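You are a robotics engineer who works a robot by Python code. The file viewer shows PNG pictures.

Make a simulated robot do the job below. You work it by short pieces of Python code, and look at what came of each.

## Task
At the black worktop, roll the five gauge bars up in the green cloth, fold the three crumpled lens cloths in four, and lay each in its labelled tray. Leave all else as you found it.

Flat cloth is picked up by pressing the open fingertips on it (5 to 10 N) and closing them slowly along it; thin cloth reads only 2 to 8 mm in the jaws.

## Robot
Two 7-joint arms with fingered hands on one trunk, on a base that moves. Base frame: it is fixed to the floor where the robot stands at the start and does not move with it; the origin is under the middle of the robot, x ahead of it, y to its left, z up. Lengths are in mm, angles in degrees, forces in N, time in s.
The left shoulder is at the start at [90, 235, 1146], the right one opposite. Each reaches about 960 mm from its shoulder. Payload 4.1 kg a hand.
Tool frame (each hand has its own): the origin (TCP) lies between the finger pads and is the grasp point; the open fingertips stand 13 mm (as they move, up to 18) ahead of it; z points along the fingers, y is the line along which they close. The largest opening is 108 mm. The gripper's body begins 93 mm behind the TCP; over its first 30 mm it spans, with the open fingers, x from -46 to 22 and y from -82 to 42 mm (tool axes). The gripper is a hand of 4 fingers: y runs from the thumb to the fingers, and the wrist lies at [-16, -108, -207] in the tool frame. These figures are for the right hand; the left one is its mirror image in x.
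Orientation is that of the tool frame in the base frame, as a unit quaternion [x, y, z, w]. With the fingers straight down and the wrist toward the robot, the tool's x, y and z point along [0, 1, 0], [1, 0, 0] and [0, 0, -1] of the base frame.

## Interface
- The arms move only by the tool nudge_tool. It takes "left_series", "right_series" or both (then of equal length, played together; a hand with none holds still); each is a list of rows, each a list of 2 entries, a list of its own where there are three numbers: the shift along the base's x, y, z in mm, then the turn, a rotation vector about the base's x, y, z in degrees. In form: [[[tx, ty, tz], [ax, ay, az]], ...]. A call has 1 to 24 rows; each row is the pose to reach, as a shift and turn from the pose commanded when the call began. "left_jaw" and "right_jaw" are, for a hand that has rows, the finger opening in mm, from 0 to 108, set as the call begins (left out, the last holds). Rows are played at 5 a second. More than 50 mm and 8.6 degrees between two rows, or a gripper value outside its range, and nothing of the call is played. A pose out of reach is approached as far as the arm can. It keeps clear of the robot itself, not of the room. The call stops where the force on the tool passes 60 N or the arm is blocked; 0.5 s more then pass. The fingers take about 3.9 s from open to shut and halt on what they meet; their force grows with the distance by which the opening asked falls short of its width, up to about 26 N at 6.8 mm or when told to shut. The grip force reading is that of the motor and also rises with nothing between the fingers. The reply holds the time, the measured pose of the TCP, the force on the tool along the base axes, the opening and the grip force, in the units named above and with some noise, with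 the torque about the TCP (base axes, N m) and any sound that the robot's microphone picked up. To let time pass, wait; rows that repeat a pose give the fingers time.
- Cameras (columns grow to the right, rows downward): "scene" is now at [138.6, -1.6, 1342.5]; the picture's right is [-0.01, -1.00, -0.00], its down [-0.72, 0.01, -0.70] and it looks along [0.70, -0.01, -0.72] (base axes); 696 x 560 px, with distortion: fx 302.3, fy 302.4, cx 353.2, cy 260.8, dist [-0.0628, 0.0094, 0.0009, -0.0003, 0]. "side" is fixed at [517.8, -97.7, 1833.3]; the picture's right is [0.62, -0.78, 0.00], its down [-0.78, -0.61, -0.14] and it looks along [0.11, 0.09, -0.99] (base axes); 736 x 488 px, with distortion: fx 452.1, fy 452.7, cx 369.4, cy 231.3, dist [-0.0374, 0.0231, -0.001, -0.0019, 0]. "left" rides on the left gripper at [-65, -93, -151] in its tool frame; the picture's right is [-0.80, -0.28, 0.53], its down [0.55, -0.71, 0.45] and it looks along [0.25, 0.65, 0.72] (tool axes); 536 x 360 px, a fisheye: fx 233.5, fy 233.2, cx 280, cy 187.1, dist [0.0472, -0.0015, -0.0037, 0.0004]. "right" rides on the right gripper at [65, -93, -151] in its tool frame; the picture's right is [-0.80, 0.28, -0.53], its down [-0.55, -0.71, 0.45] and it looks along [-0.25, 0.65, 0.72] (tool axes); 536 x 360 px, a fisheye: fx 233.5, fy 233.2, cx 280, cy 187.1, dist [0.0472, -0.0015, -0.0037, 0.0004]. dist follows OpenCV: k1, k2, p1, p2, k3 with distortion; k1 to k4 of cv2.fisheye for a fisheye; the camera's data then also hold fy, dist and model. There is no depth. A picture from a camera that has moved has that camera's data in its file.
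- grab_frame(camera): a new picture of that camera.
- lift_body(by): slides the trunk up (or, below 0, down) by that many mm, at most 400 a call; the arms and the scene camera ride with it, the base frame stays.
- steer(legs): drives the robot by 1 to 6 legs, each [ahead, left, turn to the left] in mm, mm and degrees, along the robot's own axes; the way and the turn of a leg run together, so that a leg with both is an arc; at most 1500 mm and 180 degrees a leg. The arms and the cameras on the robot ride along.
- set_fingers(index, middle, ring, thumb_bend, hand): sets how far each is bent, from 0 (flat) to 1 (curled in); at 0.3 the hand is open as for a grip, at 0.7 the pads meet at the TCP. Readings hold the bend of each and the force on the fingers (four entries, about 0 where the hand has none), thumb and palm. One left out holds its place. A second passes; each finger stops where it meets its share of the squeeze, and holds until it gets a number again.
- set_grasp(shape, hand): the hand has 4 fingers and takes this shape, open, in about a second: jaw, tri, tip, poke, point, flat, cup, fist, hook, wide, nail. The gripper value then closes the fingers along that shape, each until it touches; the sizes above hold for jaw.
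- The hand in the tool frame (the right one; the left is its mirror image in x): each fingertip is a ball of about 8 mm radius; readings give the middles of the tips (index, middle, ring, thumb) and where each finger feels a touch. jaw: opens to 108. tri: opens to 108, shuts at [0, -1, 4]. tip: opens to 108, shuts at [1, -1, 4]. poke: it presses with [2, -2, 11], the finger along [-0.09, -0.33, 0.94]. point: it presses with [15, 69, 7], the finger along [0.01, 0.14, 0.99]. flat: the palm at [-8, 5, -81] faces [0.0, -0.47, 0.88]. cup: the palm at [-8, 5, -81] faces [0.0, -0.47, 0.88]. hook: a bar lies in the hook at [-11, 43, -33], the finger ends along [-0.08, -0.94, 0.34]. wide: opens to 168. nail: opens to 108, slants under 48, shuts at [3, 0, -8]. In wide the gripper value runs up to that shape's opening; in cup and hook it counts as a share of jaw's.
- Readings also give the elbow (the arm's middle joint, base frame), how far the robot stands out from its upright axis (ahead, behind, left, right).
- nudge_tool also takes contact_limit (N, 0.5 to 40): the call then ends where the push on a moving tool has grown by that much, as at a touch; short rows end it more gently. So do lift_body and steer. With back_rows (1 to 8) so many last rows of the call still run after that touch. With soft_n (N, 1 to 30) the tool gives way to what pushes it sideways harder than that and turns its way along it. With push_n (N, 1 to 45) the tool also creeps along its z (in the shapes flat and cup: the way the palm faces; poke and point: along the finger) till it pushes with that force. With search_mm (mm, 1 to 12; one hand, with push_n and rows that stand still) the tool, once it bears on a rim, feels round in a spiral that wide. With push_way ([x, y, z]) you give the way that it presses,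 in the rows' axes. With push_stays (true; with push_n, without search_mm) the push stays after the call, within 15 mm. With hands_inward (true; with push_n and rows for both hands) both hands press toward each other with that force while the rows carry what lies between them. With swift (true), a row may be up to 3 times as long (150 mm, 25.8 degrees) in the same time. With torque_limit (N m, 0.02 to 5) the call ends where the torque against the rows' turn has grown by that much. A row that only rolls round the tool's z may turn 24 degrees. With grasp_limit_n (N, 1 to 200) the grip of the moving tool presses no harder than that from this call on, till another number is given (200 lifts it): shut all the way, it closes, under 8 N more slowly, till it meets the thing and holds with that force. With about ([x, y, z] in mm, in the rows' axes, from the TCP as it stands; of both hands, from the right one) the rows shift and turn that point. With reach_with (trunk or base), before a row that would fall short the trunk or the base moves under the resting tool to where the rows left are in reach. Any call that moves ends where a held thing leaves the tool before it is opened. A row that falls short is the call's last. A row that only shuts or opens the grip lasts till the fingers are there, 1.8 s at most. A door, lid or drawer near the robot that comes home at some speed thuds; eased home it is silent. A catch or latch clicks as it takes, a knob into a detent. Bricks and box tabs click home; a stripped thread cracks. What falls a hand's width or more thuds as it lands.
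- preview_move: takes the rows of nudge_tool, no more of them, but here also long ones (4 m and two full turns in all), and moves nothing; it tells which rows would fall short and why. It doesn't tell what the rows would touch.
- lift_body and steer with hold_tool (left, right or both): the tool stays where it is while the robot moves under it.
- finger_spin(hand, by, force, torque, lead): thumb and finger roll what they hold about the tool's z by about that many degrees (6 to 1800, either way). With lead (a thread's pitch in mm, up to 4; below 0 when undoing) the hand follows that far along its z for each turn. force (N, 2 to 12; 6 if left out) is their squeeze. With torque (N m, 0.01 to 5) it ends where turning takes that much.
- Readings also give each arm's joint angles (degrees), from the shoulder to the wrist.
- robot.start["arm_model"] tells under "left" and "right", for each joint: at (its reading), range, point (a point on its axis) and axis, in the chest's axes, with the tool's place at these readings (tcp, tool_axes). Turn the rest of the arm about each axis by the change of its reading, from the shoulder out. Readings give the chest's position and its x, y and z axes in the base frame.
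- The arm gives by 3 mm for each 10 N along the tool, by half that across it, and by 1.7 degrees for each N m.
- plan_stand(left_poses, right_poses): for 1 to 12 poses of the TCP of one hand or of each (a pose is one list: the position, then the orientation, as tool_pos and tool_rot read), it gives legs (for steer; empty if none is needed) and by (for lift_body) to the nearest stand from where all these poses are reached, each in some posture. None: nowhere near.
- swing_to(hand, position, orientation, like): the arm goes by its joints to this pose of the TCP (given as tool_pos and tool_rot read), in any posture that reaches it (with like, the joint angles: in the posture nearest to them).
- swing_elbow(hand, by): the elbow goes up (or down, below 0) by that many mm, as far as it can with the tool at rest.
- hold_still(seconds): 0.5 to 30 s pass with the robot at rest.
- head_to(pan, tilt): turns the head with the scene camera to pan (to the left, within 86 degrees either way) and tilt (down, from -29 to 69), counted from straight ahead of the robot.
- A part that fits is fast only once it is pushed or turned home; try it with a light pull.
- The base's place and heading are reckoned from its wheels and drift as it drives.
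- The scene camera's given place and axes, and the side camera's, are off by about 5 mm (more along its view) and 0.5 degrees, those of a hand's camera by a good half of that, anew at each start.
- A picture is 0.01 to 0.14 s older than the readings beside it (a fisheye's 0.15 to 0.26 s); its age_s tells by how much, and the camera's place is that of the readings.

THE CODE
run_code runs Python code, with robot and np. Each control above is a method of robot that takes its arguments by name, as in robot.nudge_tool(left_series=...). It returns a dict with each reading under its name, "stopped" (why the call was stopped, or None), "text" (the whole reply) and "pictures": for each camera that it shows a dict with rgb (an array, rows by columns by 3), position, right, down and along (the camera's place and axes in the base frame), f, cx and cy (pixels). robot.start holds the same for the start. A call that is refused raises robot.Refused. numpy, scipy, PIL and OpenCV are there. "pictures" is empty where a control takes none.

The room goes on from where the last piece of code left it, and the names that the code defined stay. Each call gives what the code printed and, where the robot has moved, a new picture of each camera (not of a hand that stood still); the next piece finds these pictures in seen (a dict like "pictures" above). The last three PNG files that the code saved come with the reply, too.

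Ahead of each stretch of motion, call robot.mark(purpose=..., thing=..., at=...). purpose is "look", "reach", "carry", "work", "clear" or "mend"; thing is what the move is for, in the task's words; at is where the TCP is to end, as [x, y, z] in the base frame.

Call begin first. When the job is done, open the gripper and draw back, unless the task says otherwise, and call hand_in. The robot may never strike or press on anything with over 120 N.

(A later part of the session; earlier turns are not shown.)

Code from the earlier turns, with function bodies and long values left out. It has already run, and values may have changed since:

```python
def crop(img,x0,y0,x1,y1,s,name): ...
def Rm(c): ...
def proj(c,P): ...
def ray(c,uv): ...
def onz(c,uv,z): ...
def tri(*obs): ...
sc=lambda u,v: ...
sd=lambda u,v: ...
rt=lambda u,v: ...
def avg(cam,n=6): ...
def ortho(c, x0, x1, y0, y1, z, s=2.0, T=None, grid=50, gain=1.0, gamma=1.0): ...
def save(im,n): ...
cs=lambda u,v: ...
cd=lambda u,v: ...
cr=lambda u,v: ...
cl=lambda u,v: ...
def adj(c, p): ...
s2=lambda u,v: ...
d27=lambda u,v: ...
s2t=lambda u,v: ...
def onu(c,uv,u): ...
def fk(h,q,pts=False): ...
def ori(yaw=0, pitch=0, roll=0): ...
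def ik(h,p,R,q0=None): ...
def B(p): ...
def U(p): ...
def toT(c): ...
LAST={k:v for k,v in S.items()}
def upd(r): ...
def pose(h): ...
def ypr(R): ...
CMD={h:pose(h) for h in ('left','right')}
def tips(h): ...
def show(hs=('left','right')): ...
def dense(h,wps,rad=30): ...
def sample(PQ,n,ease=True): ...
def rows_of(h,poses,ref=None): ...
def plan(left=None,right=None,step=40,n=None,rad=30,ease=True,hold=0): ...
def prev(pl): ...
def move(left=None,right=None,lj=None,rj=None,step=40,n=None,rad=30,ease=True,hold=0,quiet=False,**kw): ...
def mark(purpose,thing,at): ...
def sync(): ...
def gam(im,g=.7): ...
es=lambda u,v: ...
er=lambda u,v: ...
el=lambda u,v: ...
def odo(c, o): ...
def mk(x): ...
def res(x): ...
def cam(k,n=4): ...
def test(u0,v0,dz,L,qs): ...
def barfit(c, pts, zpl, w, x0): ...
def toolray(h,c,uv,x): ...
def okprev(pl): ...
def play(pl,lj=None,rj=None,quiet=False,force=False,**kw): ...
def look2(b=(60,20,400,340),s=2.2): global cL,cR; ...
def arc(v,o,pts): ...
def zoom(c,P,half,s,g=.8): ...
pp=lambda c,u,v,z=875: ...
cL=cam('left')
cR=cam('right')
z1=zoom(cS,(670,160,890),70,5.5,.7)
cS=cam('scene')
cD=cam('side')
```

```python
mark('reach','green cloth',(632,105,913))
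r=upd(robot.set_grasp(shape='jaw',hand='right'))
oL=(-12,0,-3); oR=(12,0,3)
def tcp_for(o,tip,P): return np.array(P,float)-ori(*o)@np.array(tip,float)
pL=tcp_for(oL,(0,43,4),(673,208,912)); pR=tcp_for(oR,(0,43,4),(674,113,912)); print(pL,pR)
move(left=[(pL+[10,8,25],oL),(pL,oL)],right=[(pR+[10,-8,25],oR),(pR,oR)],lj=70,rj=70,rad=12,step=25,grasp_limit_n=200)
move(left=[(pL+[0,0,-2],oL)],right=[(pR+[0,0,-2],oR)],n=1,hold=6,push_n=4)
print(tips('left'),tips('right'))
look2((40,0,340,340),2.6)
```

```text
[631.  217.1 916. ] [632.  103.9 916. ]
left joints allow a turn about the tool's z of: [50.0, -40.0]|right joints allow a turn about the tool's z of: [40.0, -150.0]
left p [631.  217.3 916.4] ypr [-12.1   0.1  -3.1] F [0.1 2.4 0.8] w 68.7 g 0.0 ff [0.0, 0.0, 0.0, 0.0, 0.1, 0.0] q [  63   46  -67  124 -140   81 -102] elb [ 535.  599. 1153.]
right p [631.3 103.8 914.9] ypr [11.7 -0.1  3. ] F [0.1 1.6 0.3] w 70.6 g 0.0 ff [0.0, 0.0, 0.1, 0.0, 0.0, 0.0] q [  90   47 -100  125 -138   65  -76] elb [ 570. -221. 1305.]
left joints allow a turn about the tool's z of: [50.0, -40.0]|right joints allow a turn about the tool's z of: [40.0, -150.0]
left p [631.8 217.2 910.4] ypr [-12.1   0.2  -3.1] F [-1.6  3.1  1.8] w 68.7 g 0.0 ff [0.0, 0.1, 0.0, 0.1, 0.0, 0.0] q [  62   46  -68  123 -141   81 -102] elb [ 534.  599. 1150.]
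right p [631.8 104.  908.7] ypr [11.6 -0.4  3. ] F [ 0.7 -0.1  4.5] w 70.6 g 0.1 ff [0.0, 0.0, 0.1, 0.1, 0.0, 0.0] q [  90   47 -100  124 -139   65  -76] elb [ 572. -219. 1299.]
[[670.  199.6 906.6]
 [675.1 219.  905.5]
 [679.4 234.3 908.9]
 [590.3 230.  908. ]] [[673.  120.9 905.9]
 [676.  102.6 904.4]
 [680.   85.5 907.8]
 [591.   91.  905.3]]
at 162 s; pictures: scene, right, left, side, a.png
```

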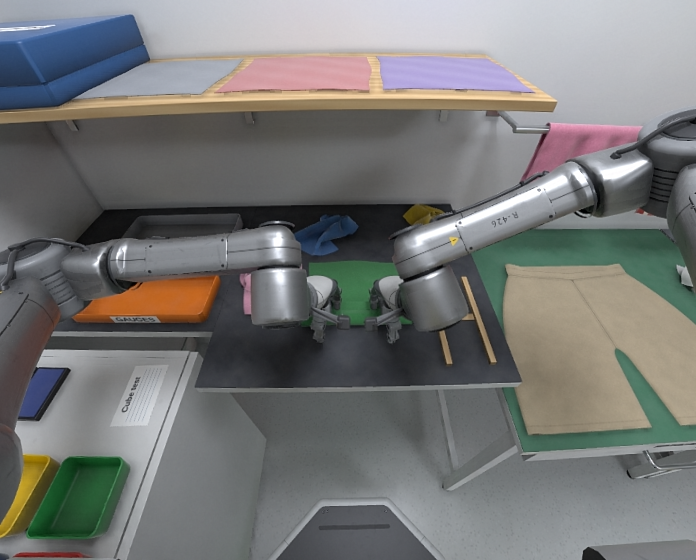

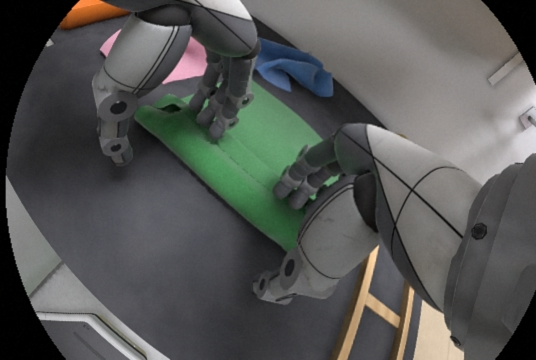

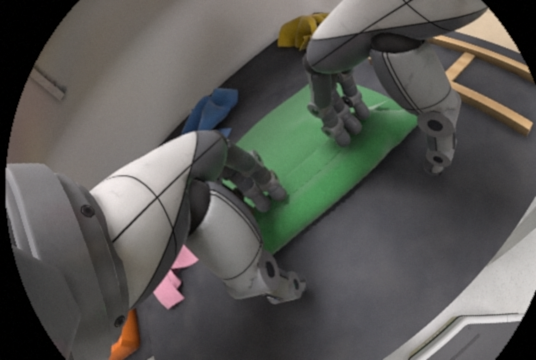

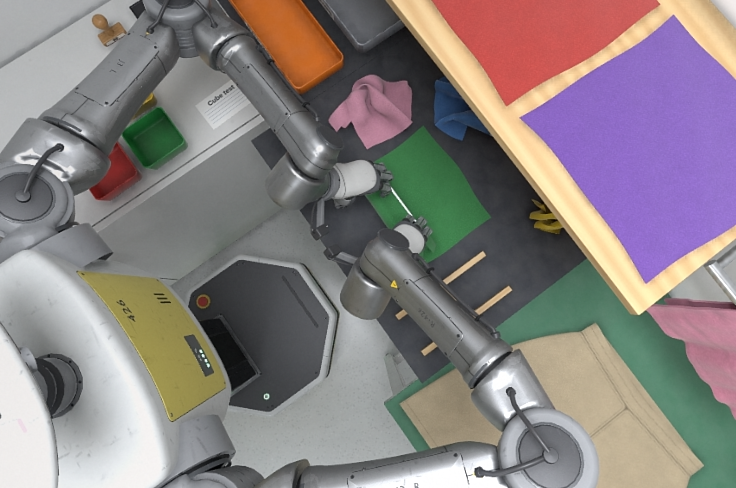

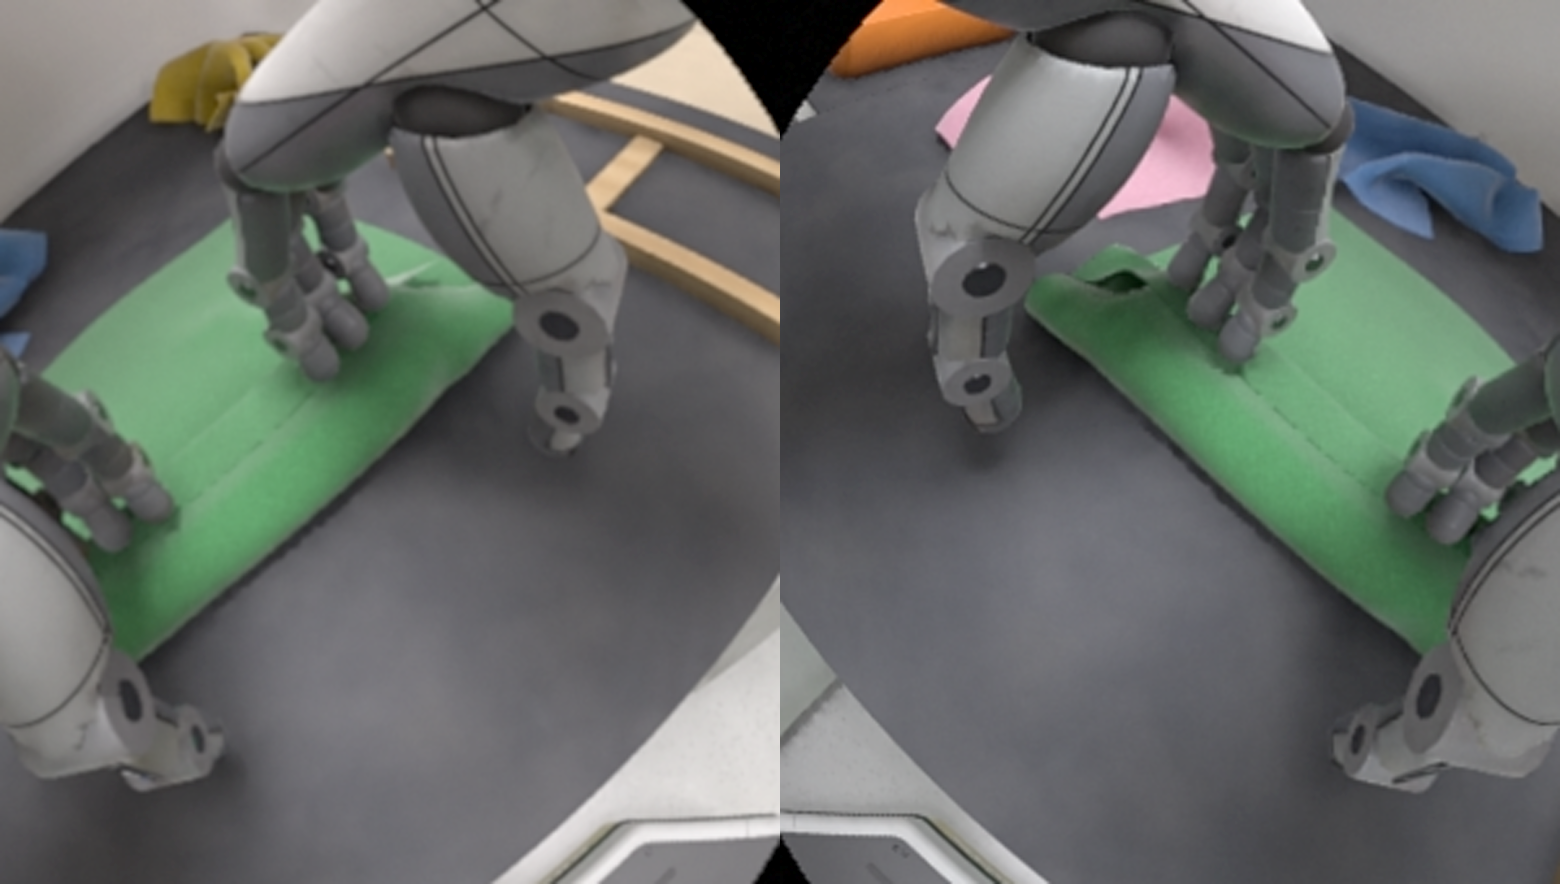

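```python
mark('work','green cloth',(668,104,888))
rel=[(10,0.3),(19,-2.5),(27,-7.5),(33,-14),(36,-22)]
pL=CMD['left'][0]; pR=CMD['right'][0]
move(left=[(pL+[a,0,b],oL) for a,b in rel],right=[(pR+[a,0,b],oR) for a,b in rel],n=12,rad=2,ease=False)
print(tips('left'),tips('right'))
look2((40,0,340,340),2.6)
cD=cam('side'); save(ortho(cD,620,730,10,310,895,4.5,grid=10,gamma=.8),'b.png')
```

```text
left joints allow a turn about the tool's z of: [50.0, -60.0]|right joints allow a turn about the tool's z of: [40.0, -140.0]
left p [667.6 217.4 888.8] ypr [-12.   -0.3  -3. ] F [-0.7  1.7  1.4] w 68.7 g 0.0 ff [0.0, 0.1, 0.1, 0.0, 0.0, 0.0] q [  62   45  -69  116 -142   75 -105] elb [ 534.  596. 1143.]
right p [667.3 103.6 886.1] ypr [12.1 -0.1  3.1] F [ 0.5  1.2 -0.2] w 71.3 g 0.0 ff [0.1, 0.1, 0.1, 0.0, 0.0, 0.0] q [  88   46 -101  117 -139   59  -81] elb [ 574. -219. 1286.]
[[705.9 199.7 885.4]
 [711.  219.1 884.4]
 [715.2 234.5 887.7]
 [626.2 230.1 885.9]] [[707.2 120.9 881.7]
 [711.5 102.7 881.5]
 [715.7  85.6 884.8]
 [626.6  90.3 883. ]]
at 165 s; pictures: scene, right, left, side, a.png, b.png
```

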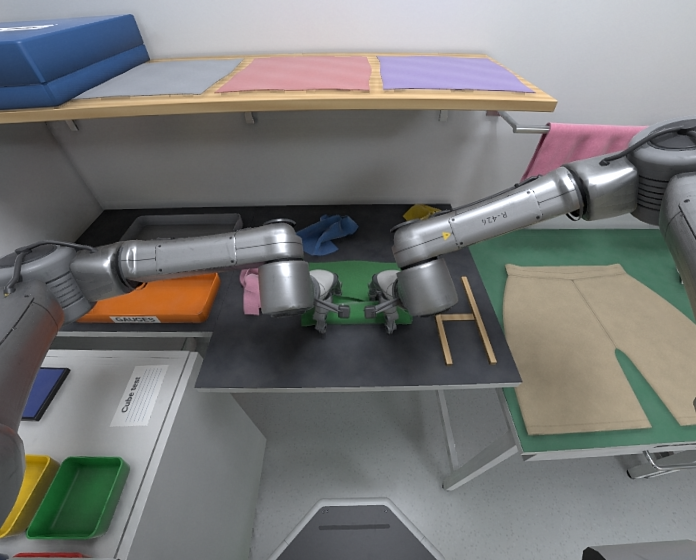

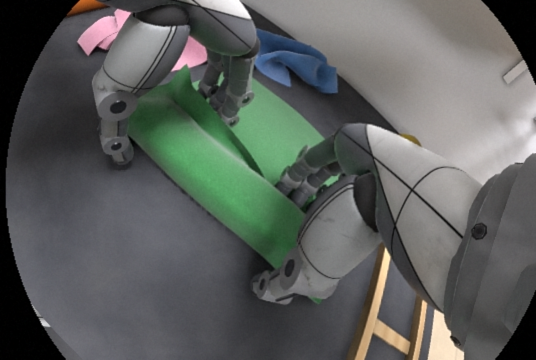

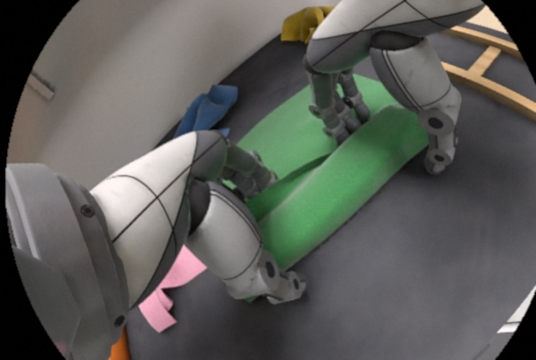

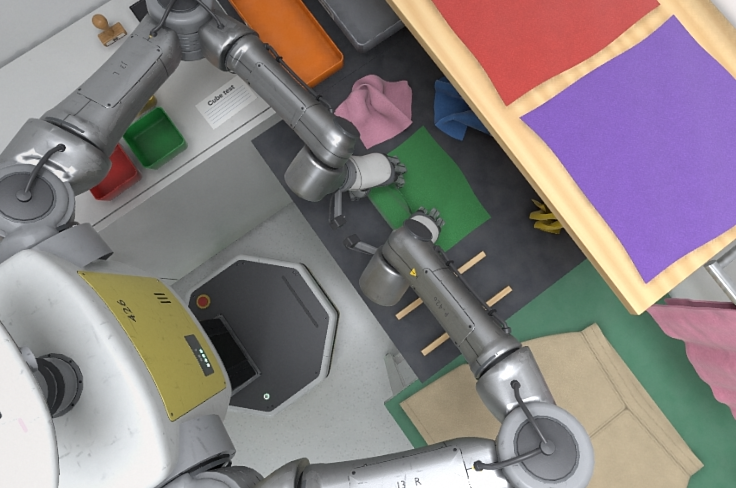

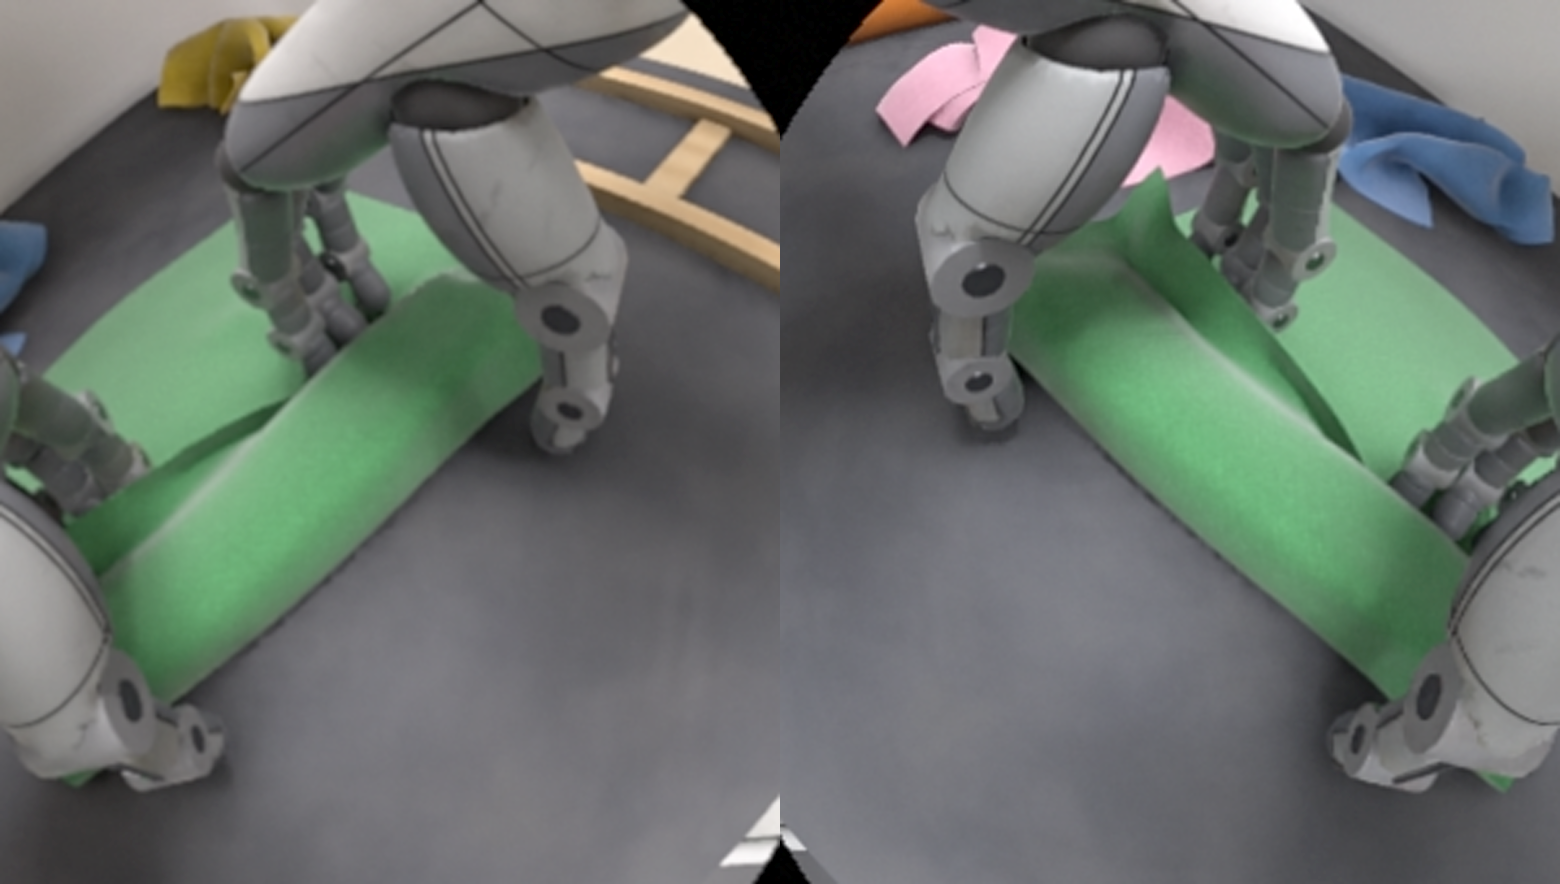

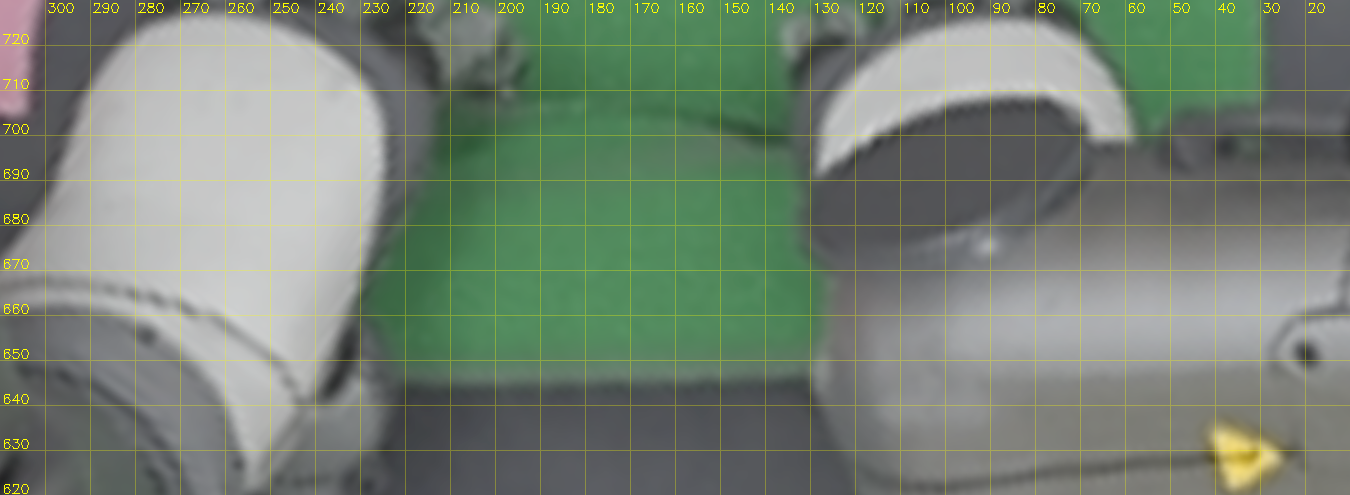

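```python
mark('work','green cloth',(668,217,887))
P=lambda du,dz,dv=0:(np.array([631.8+du,217.3+dv,910.4+dz]),oL)
move(left=[P(40,-5),P(36,22,4),P(8,22,8),P(8,0,8),P(20,-3.5,8),P(28,-9,8),P(33,-15,8),P(35,-24,8)],n=17,rad=3,ease=False)
look2((40,0,340,340),2.6)
cD=cam('side'); save(ortho(cD,620,730,10,310,895,4.5,grid=10,gamma=.8),'b.png')
```

```text
left joints allow a turn about the tool's z of: [40.0, -70.0]
left p [666.4 225.4 886.8] ypr [-12.   -0.3  -3. ] F [-2.1  2.6  1.3] w 68.7 g 0.0 ff [0.0, 0.0, 0.1, 0.1, 0.0, 0.0] q [  62   46  -69  117 -142   74 -105] elb [ 531.  603. 1147.]
at 169 s; pictures: scene, left, side, a.png, b.png
```

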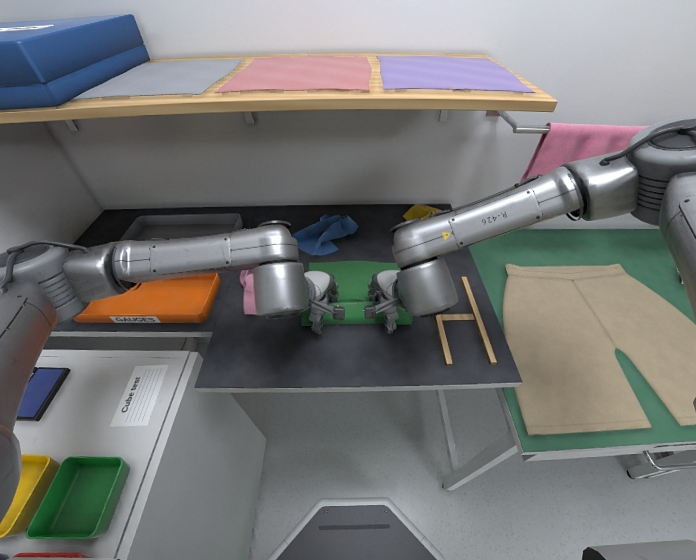

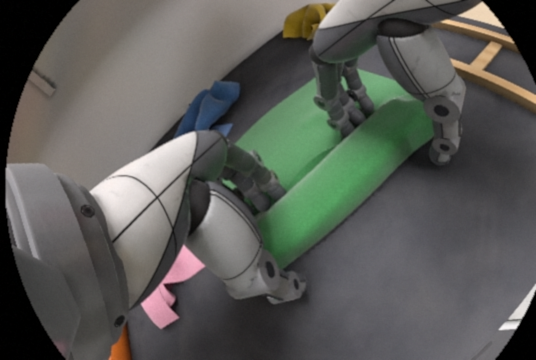

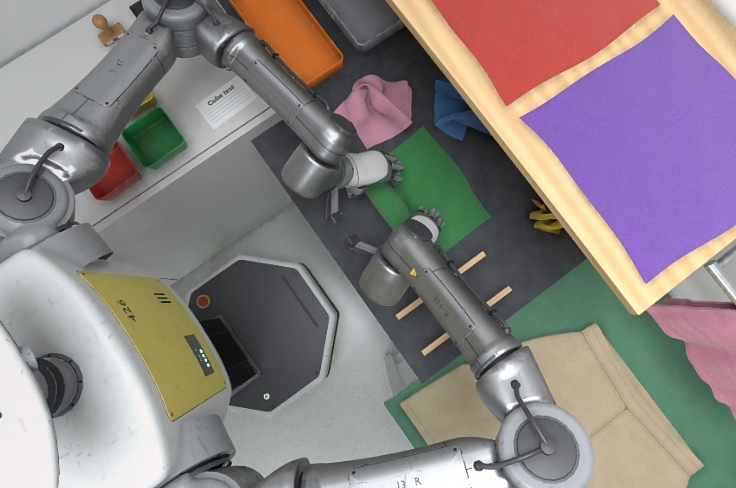

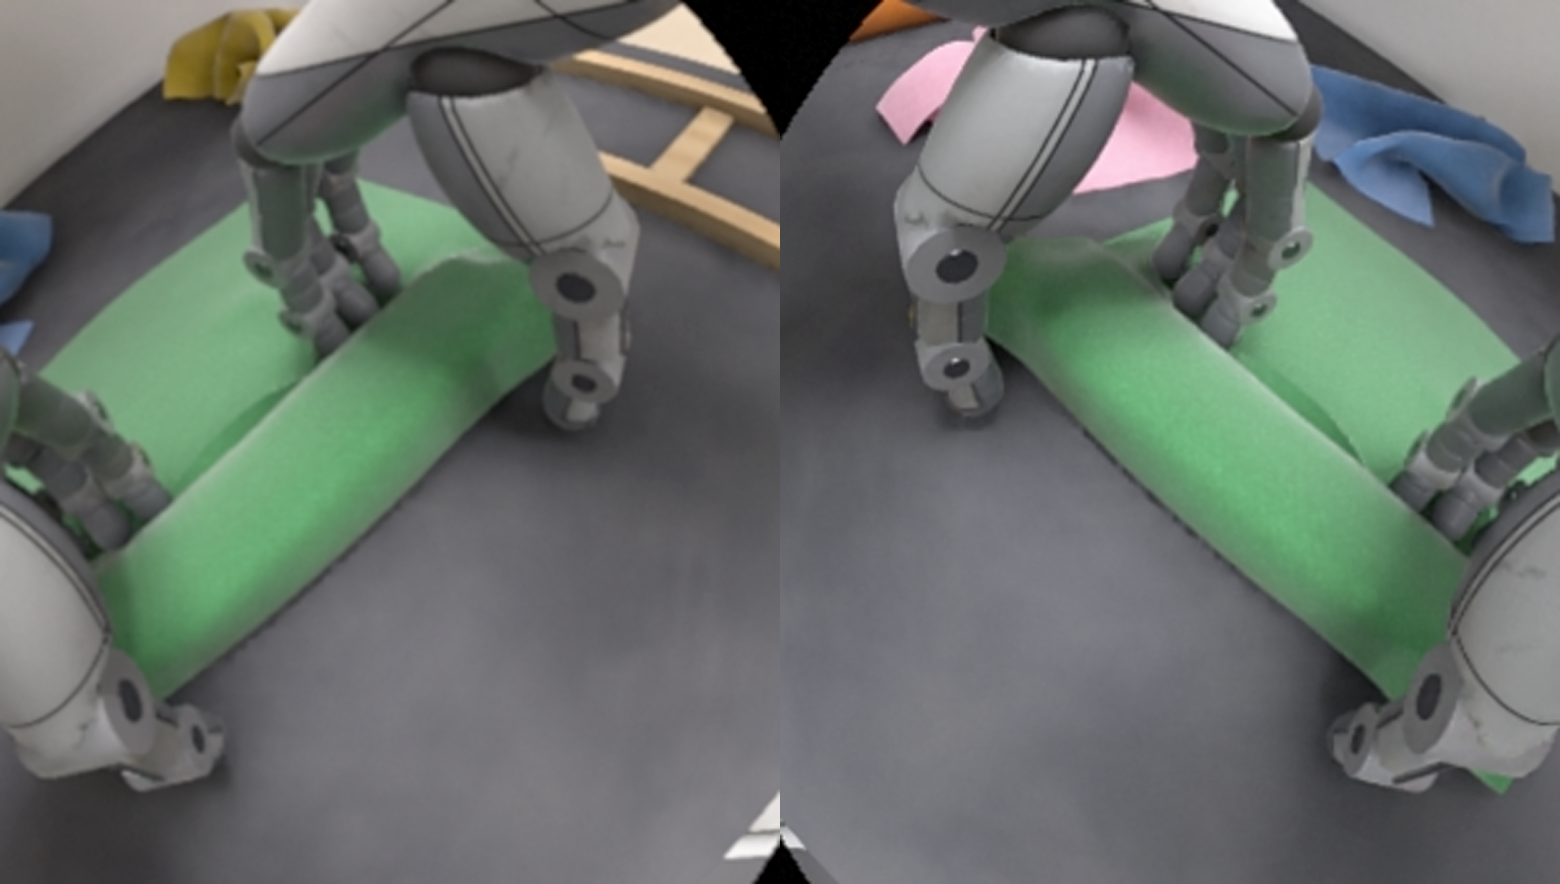

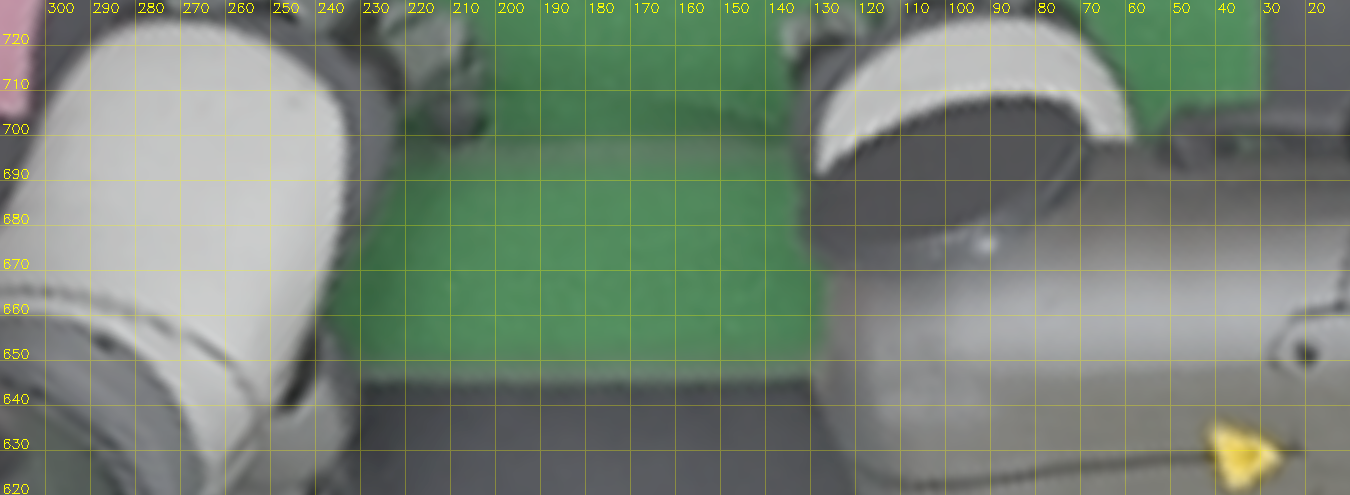

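```python
mark('reach','green cloth',(812,56,885))
pL=CMD['left'][0]; pR=CMD['right'][0]
move(left=[(pL+[5,0,8],oL),(pL+[6,5,42],oL),((740,245,940),(-28,0,0))],right=[(pR+[5,0,8],oR),(pR+[6,-5,42],oR),((740,70,940),(28,0,0))],rad=8,quiet=True)
upd(robot.set_grasp(shape='tip',hand='left')); upd(robot.set_grasp(shape='tip',hand='right'))
oL=(-45,0,0); oR=(45,0,0)
move(left=[((812,254.5,925),oL),((815,254.5,895),oL)],right=[((810,55.5,925),oR),((812.5,55.5,895),oR)],lj=36,rj=36,rad=12,n=12)
print(tips('left')[[0,3]],tips('right')[[0,3]])
cL=cam('left'); cR=cam('right')
save(np.vstack([ortho(c_,690,870,0,320,873,4,grid=10,gamma=.8) for c_ in (cL,cR)]),'a.png')
```

```text
left joints allow a turn about the tool's z of: [80.0, -180.0]|right joints allow a turn about the tool's z of: [190.0, -80.0]
left p [814.3 253.7 895.2] ypr [-45.   -0.2  -0.1] F [1.4 2.2 2.3] w 34.2 g 0.1 ff [0.0, 0.1, 0.0, 0.0, 0.0, 0.0] q [ 111   27 -144   82 -131   -8  -92] elb [ 582.  411. 1389.]
right p [811.8  55.4 893.2] ypr [45.3  0.2  0.1] F [0.7 2.  0.3] w 37.5 g 0.0 ff [0.0, 0.0, 0.0, 0.0, 0.1, 0.1] q [ 110   31 -144   83 -135   -8  -92] elb [ 583.  -99. 1390.]
[[831.5 233.9 890.4]
 [797.2 274.2 892.1]] [[830.6  73.7 888.5]
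 [794.9  35.7 890.7]]
at 178 s; pictures: scene, right, left, side, a.png
```

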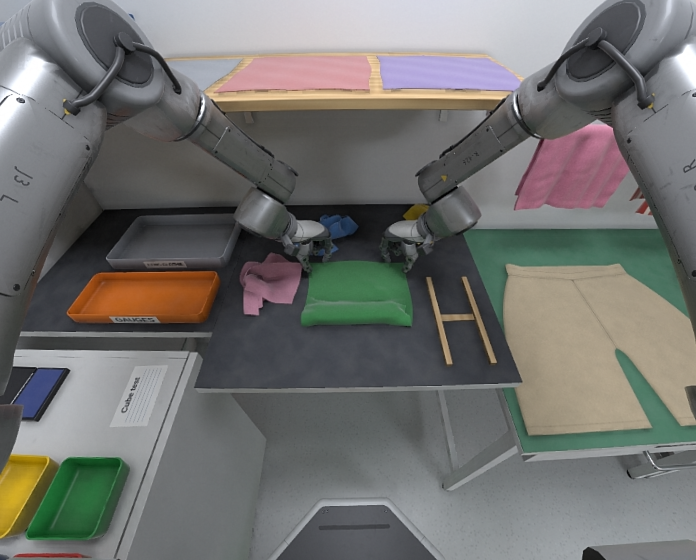

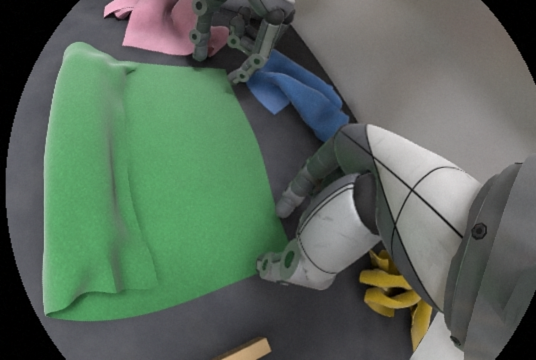

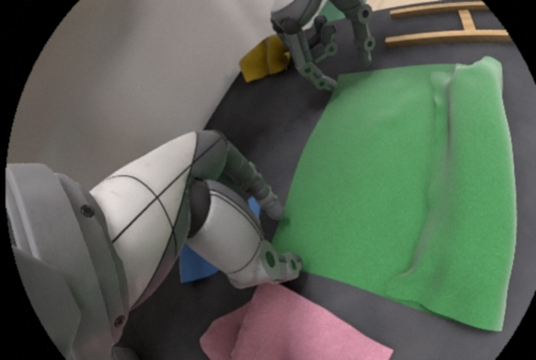

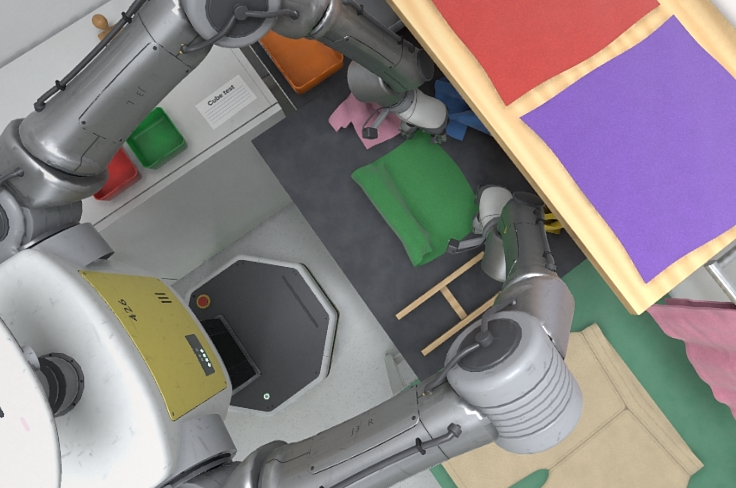

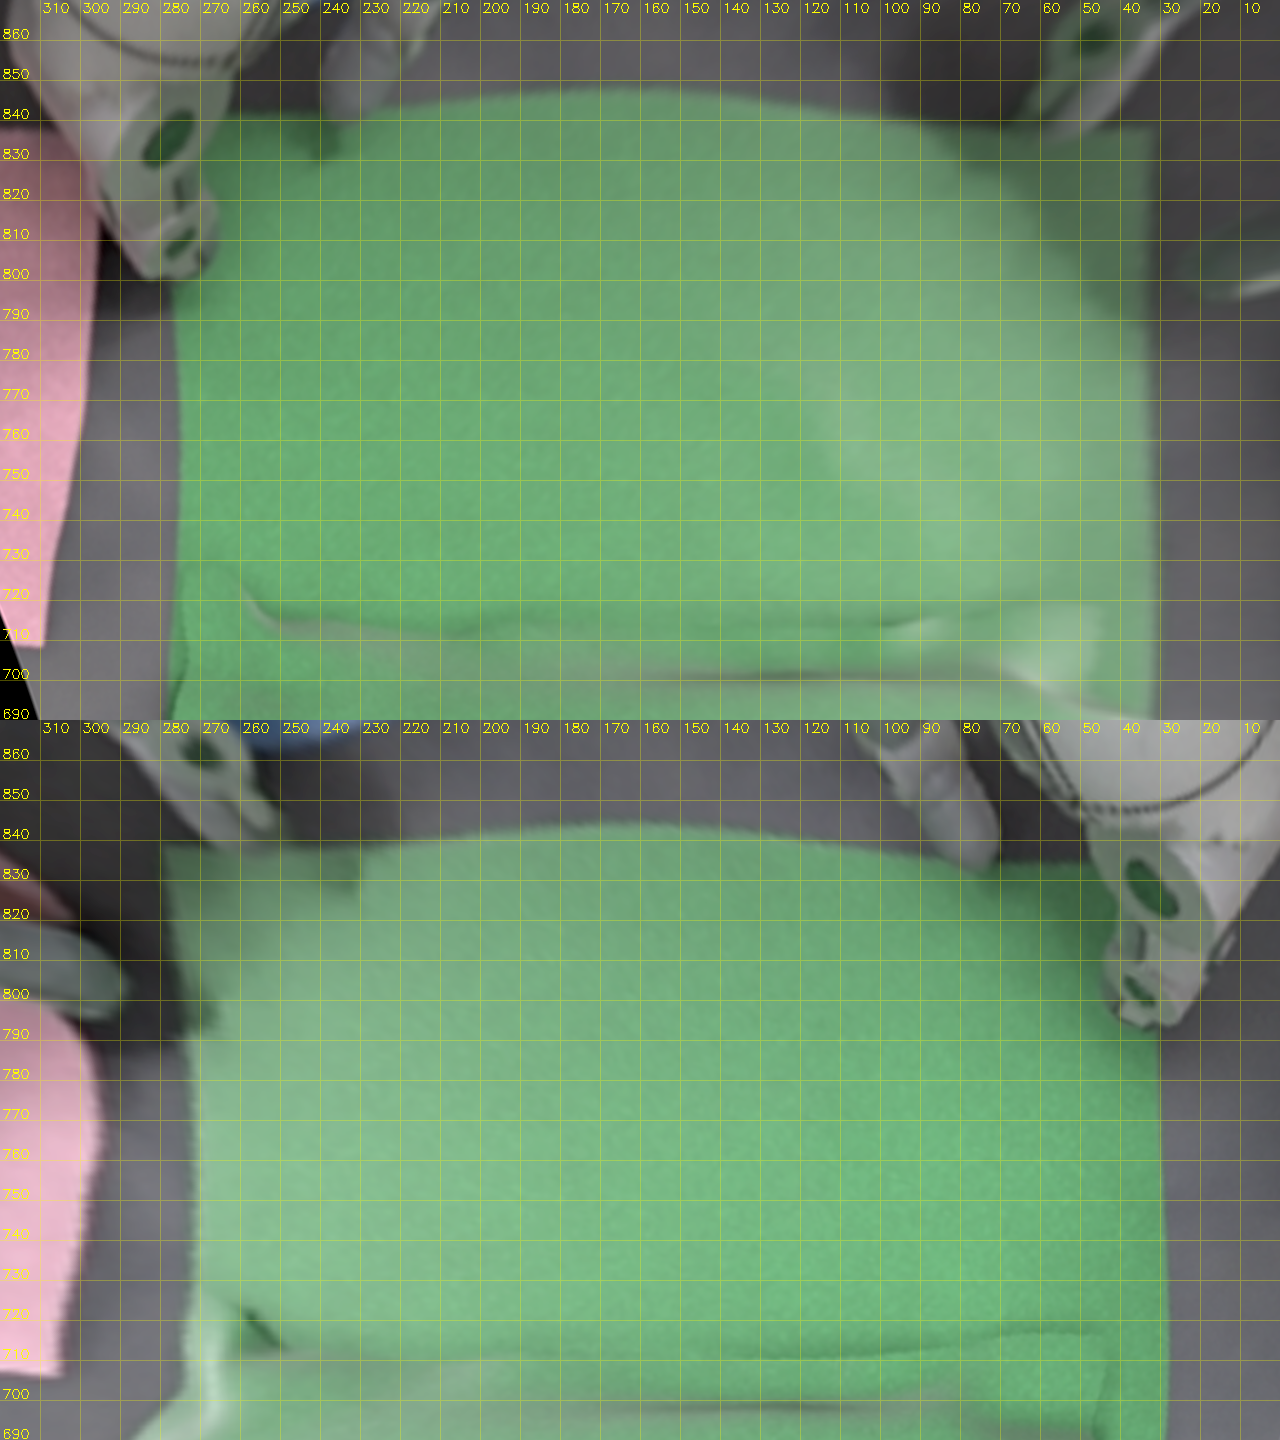

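```python
def pinch(H,drift={},N=6,lim=12,w=36,z=885.0):
    # H: hand -> (u,v); the hands stand a little above
    move(**{h:[((p[0],p[1],z),CMD[h][1])] for h,p in H.items()},n=3,quiet=True)
    play({h:[CMD[h]]*4 for h in H},push_n=N,quiet=True)
    print({h:(LAST[h+'_contact_force'][2],pose(h)[0][2]) for h in H})
    nc=max(2,int(round(w/5.5))); pl={}
    for h in H:
        p,R=CMD[h]; d=np.r_[drift.get(h,(0,0)),0.]; pl[h]=[(p+d*min(1,(i+1)/nc),R) for i in range(nc+5)]
    r=play(pl,lj=0 if 'left' in H else None,rj=0 if 'right' in H else None,push_n=N,grasp_limit_n=lim)
    for h in H: print(h,np.array(LAST[h+'_fingertips'])[[0,3]].ravel())
    return r
mark('work','green cloth',(799,69,884))
pinch({'left':(814,250),'right':(810.5,58)},{'left':(-11,-11),'right':(-11,11)})
cL=cam('left'); cR=cam('right')
save(np.hstack([zoom(cL,pose('right')[0],45,8,.7),zoom(cR,pose('left')[0],45,8,.7)]),'a.png')
```

```text
{'left': (6.7, np.float64(883.3)), 'right': (6.2, np.float64(883.7))}
STOPPED: stopped in row 12 (right hand): the held thing left the tool; the commanded pose is now the measured one
left joints allow a turn about the tool's z of: [90.0, -180.0]|right joints allow a turn about the tool's z of: [200.0, -80.0]|stopped in row 12 (right hand): the held thing left the tool; the commanded pose is now the measured one
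left p [801.6 238.5 882.7] ypr [-44.9  -0.2  -0.1] F [-0.5  2.9  4.2] w 0.6 g 12.3 ff [0.0, 0.0, 0.0, 0.0, 0.0, 0.0] q [ 110   27 -141   83 -130   -4  -94] elb [ 585.  414. 1380.]
right p [798.9  68.7 883.4] ypr [45.2  0.2  0.1] F [ 0.8  0.9 -0.1] w 1.0 g 11.4 ff [0.0, 0.0, 0.0, 0.0, 0.0, 0.0] q [ 109   31 -141   85 -134   -4  -94] elb [ 585. -102. 1383.]
left [-0.8  9.6  3.9 -1.5 -1.4  3.1]
right [ 1.8  9.1  2.6  1.7 -1.7  2.7]
at 183 s; pictures: scene, right, left, side, a.png
```

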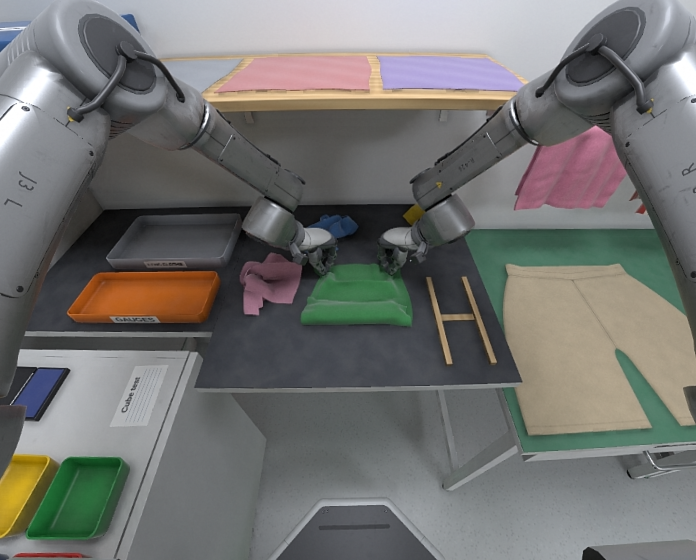

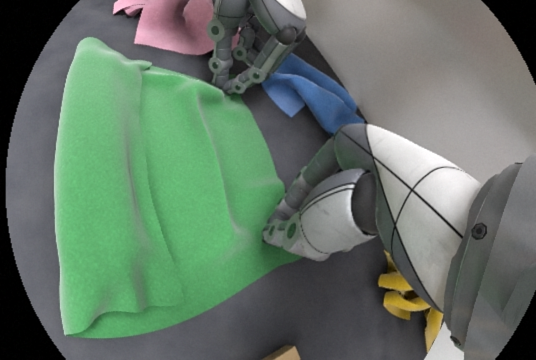

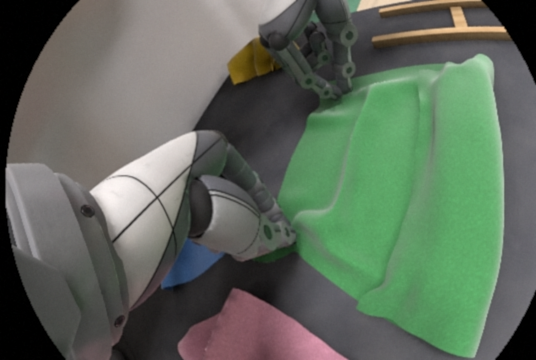

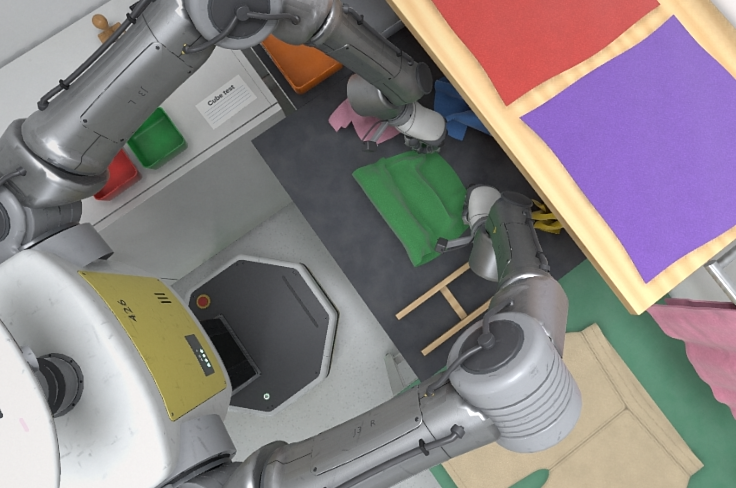

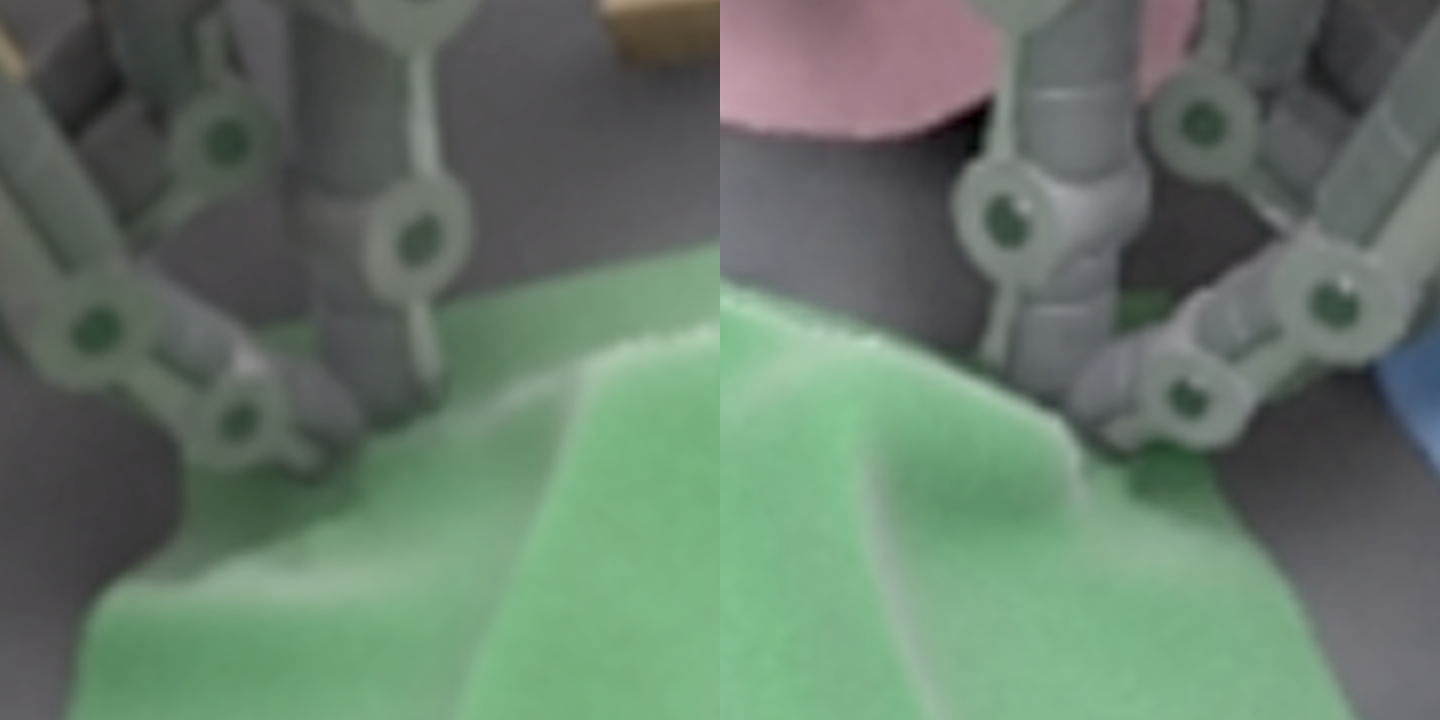

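```python
cD=cam('side',8); cS=cam('scene',8)
save(np.vstack([ortho(c_,690,870,0,320,873,4,grid=10,gamma=.8) for c_ in (cL,cR)]),'a.png')
save(np.hstack([zoom(cL,pose('left')[0],45,8,.7),zoom(cR,pose('right')[0],45,8,.7)]),'b.png')
save(np.hstack([zoom(cS,(780,160,880),60,6,.7),zoom(cD,(780,160,880),80,4.5,.7)]),'c.png')
print(LAST['left_torque'],LAST['right_torque'],LAST['left_bend'],LAST['right_bend'])
```

```text
[-0.13, 0.21, -0.12] [-0.02, 0.16, -0.07] [0.7, 0.97, 1.0, 0.7] [0.7, 0.97, 0.99, 0.7]
at 183 s; pictures: a.png, b.png, c.png
```

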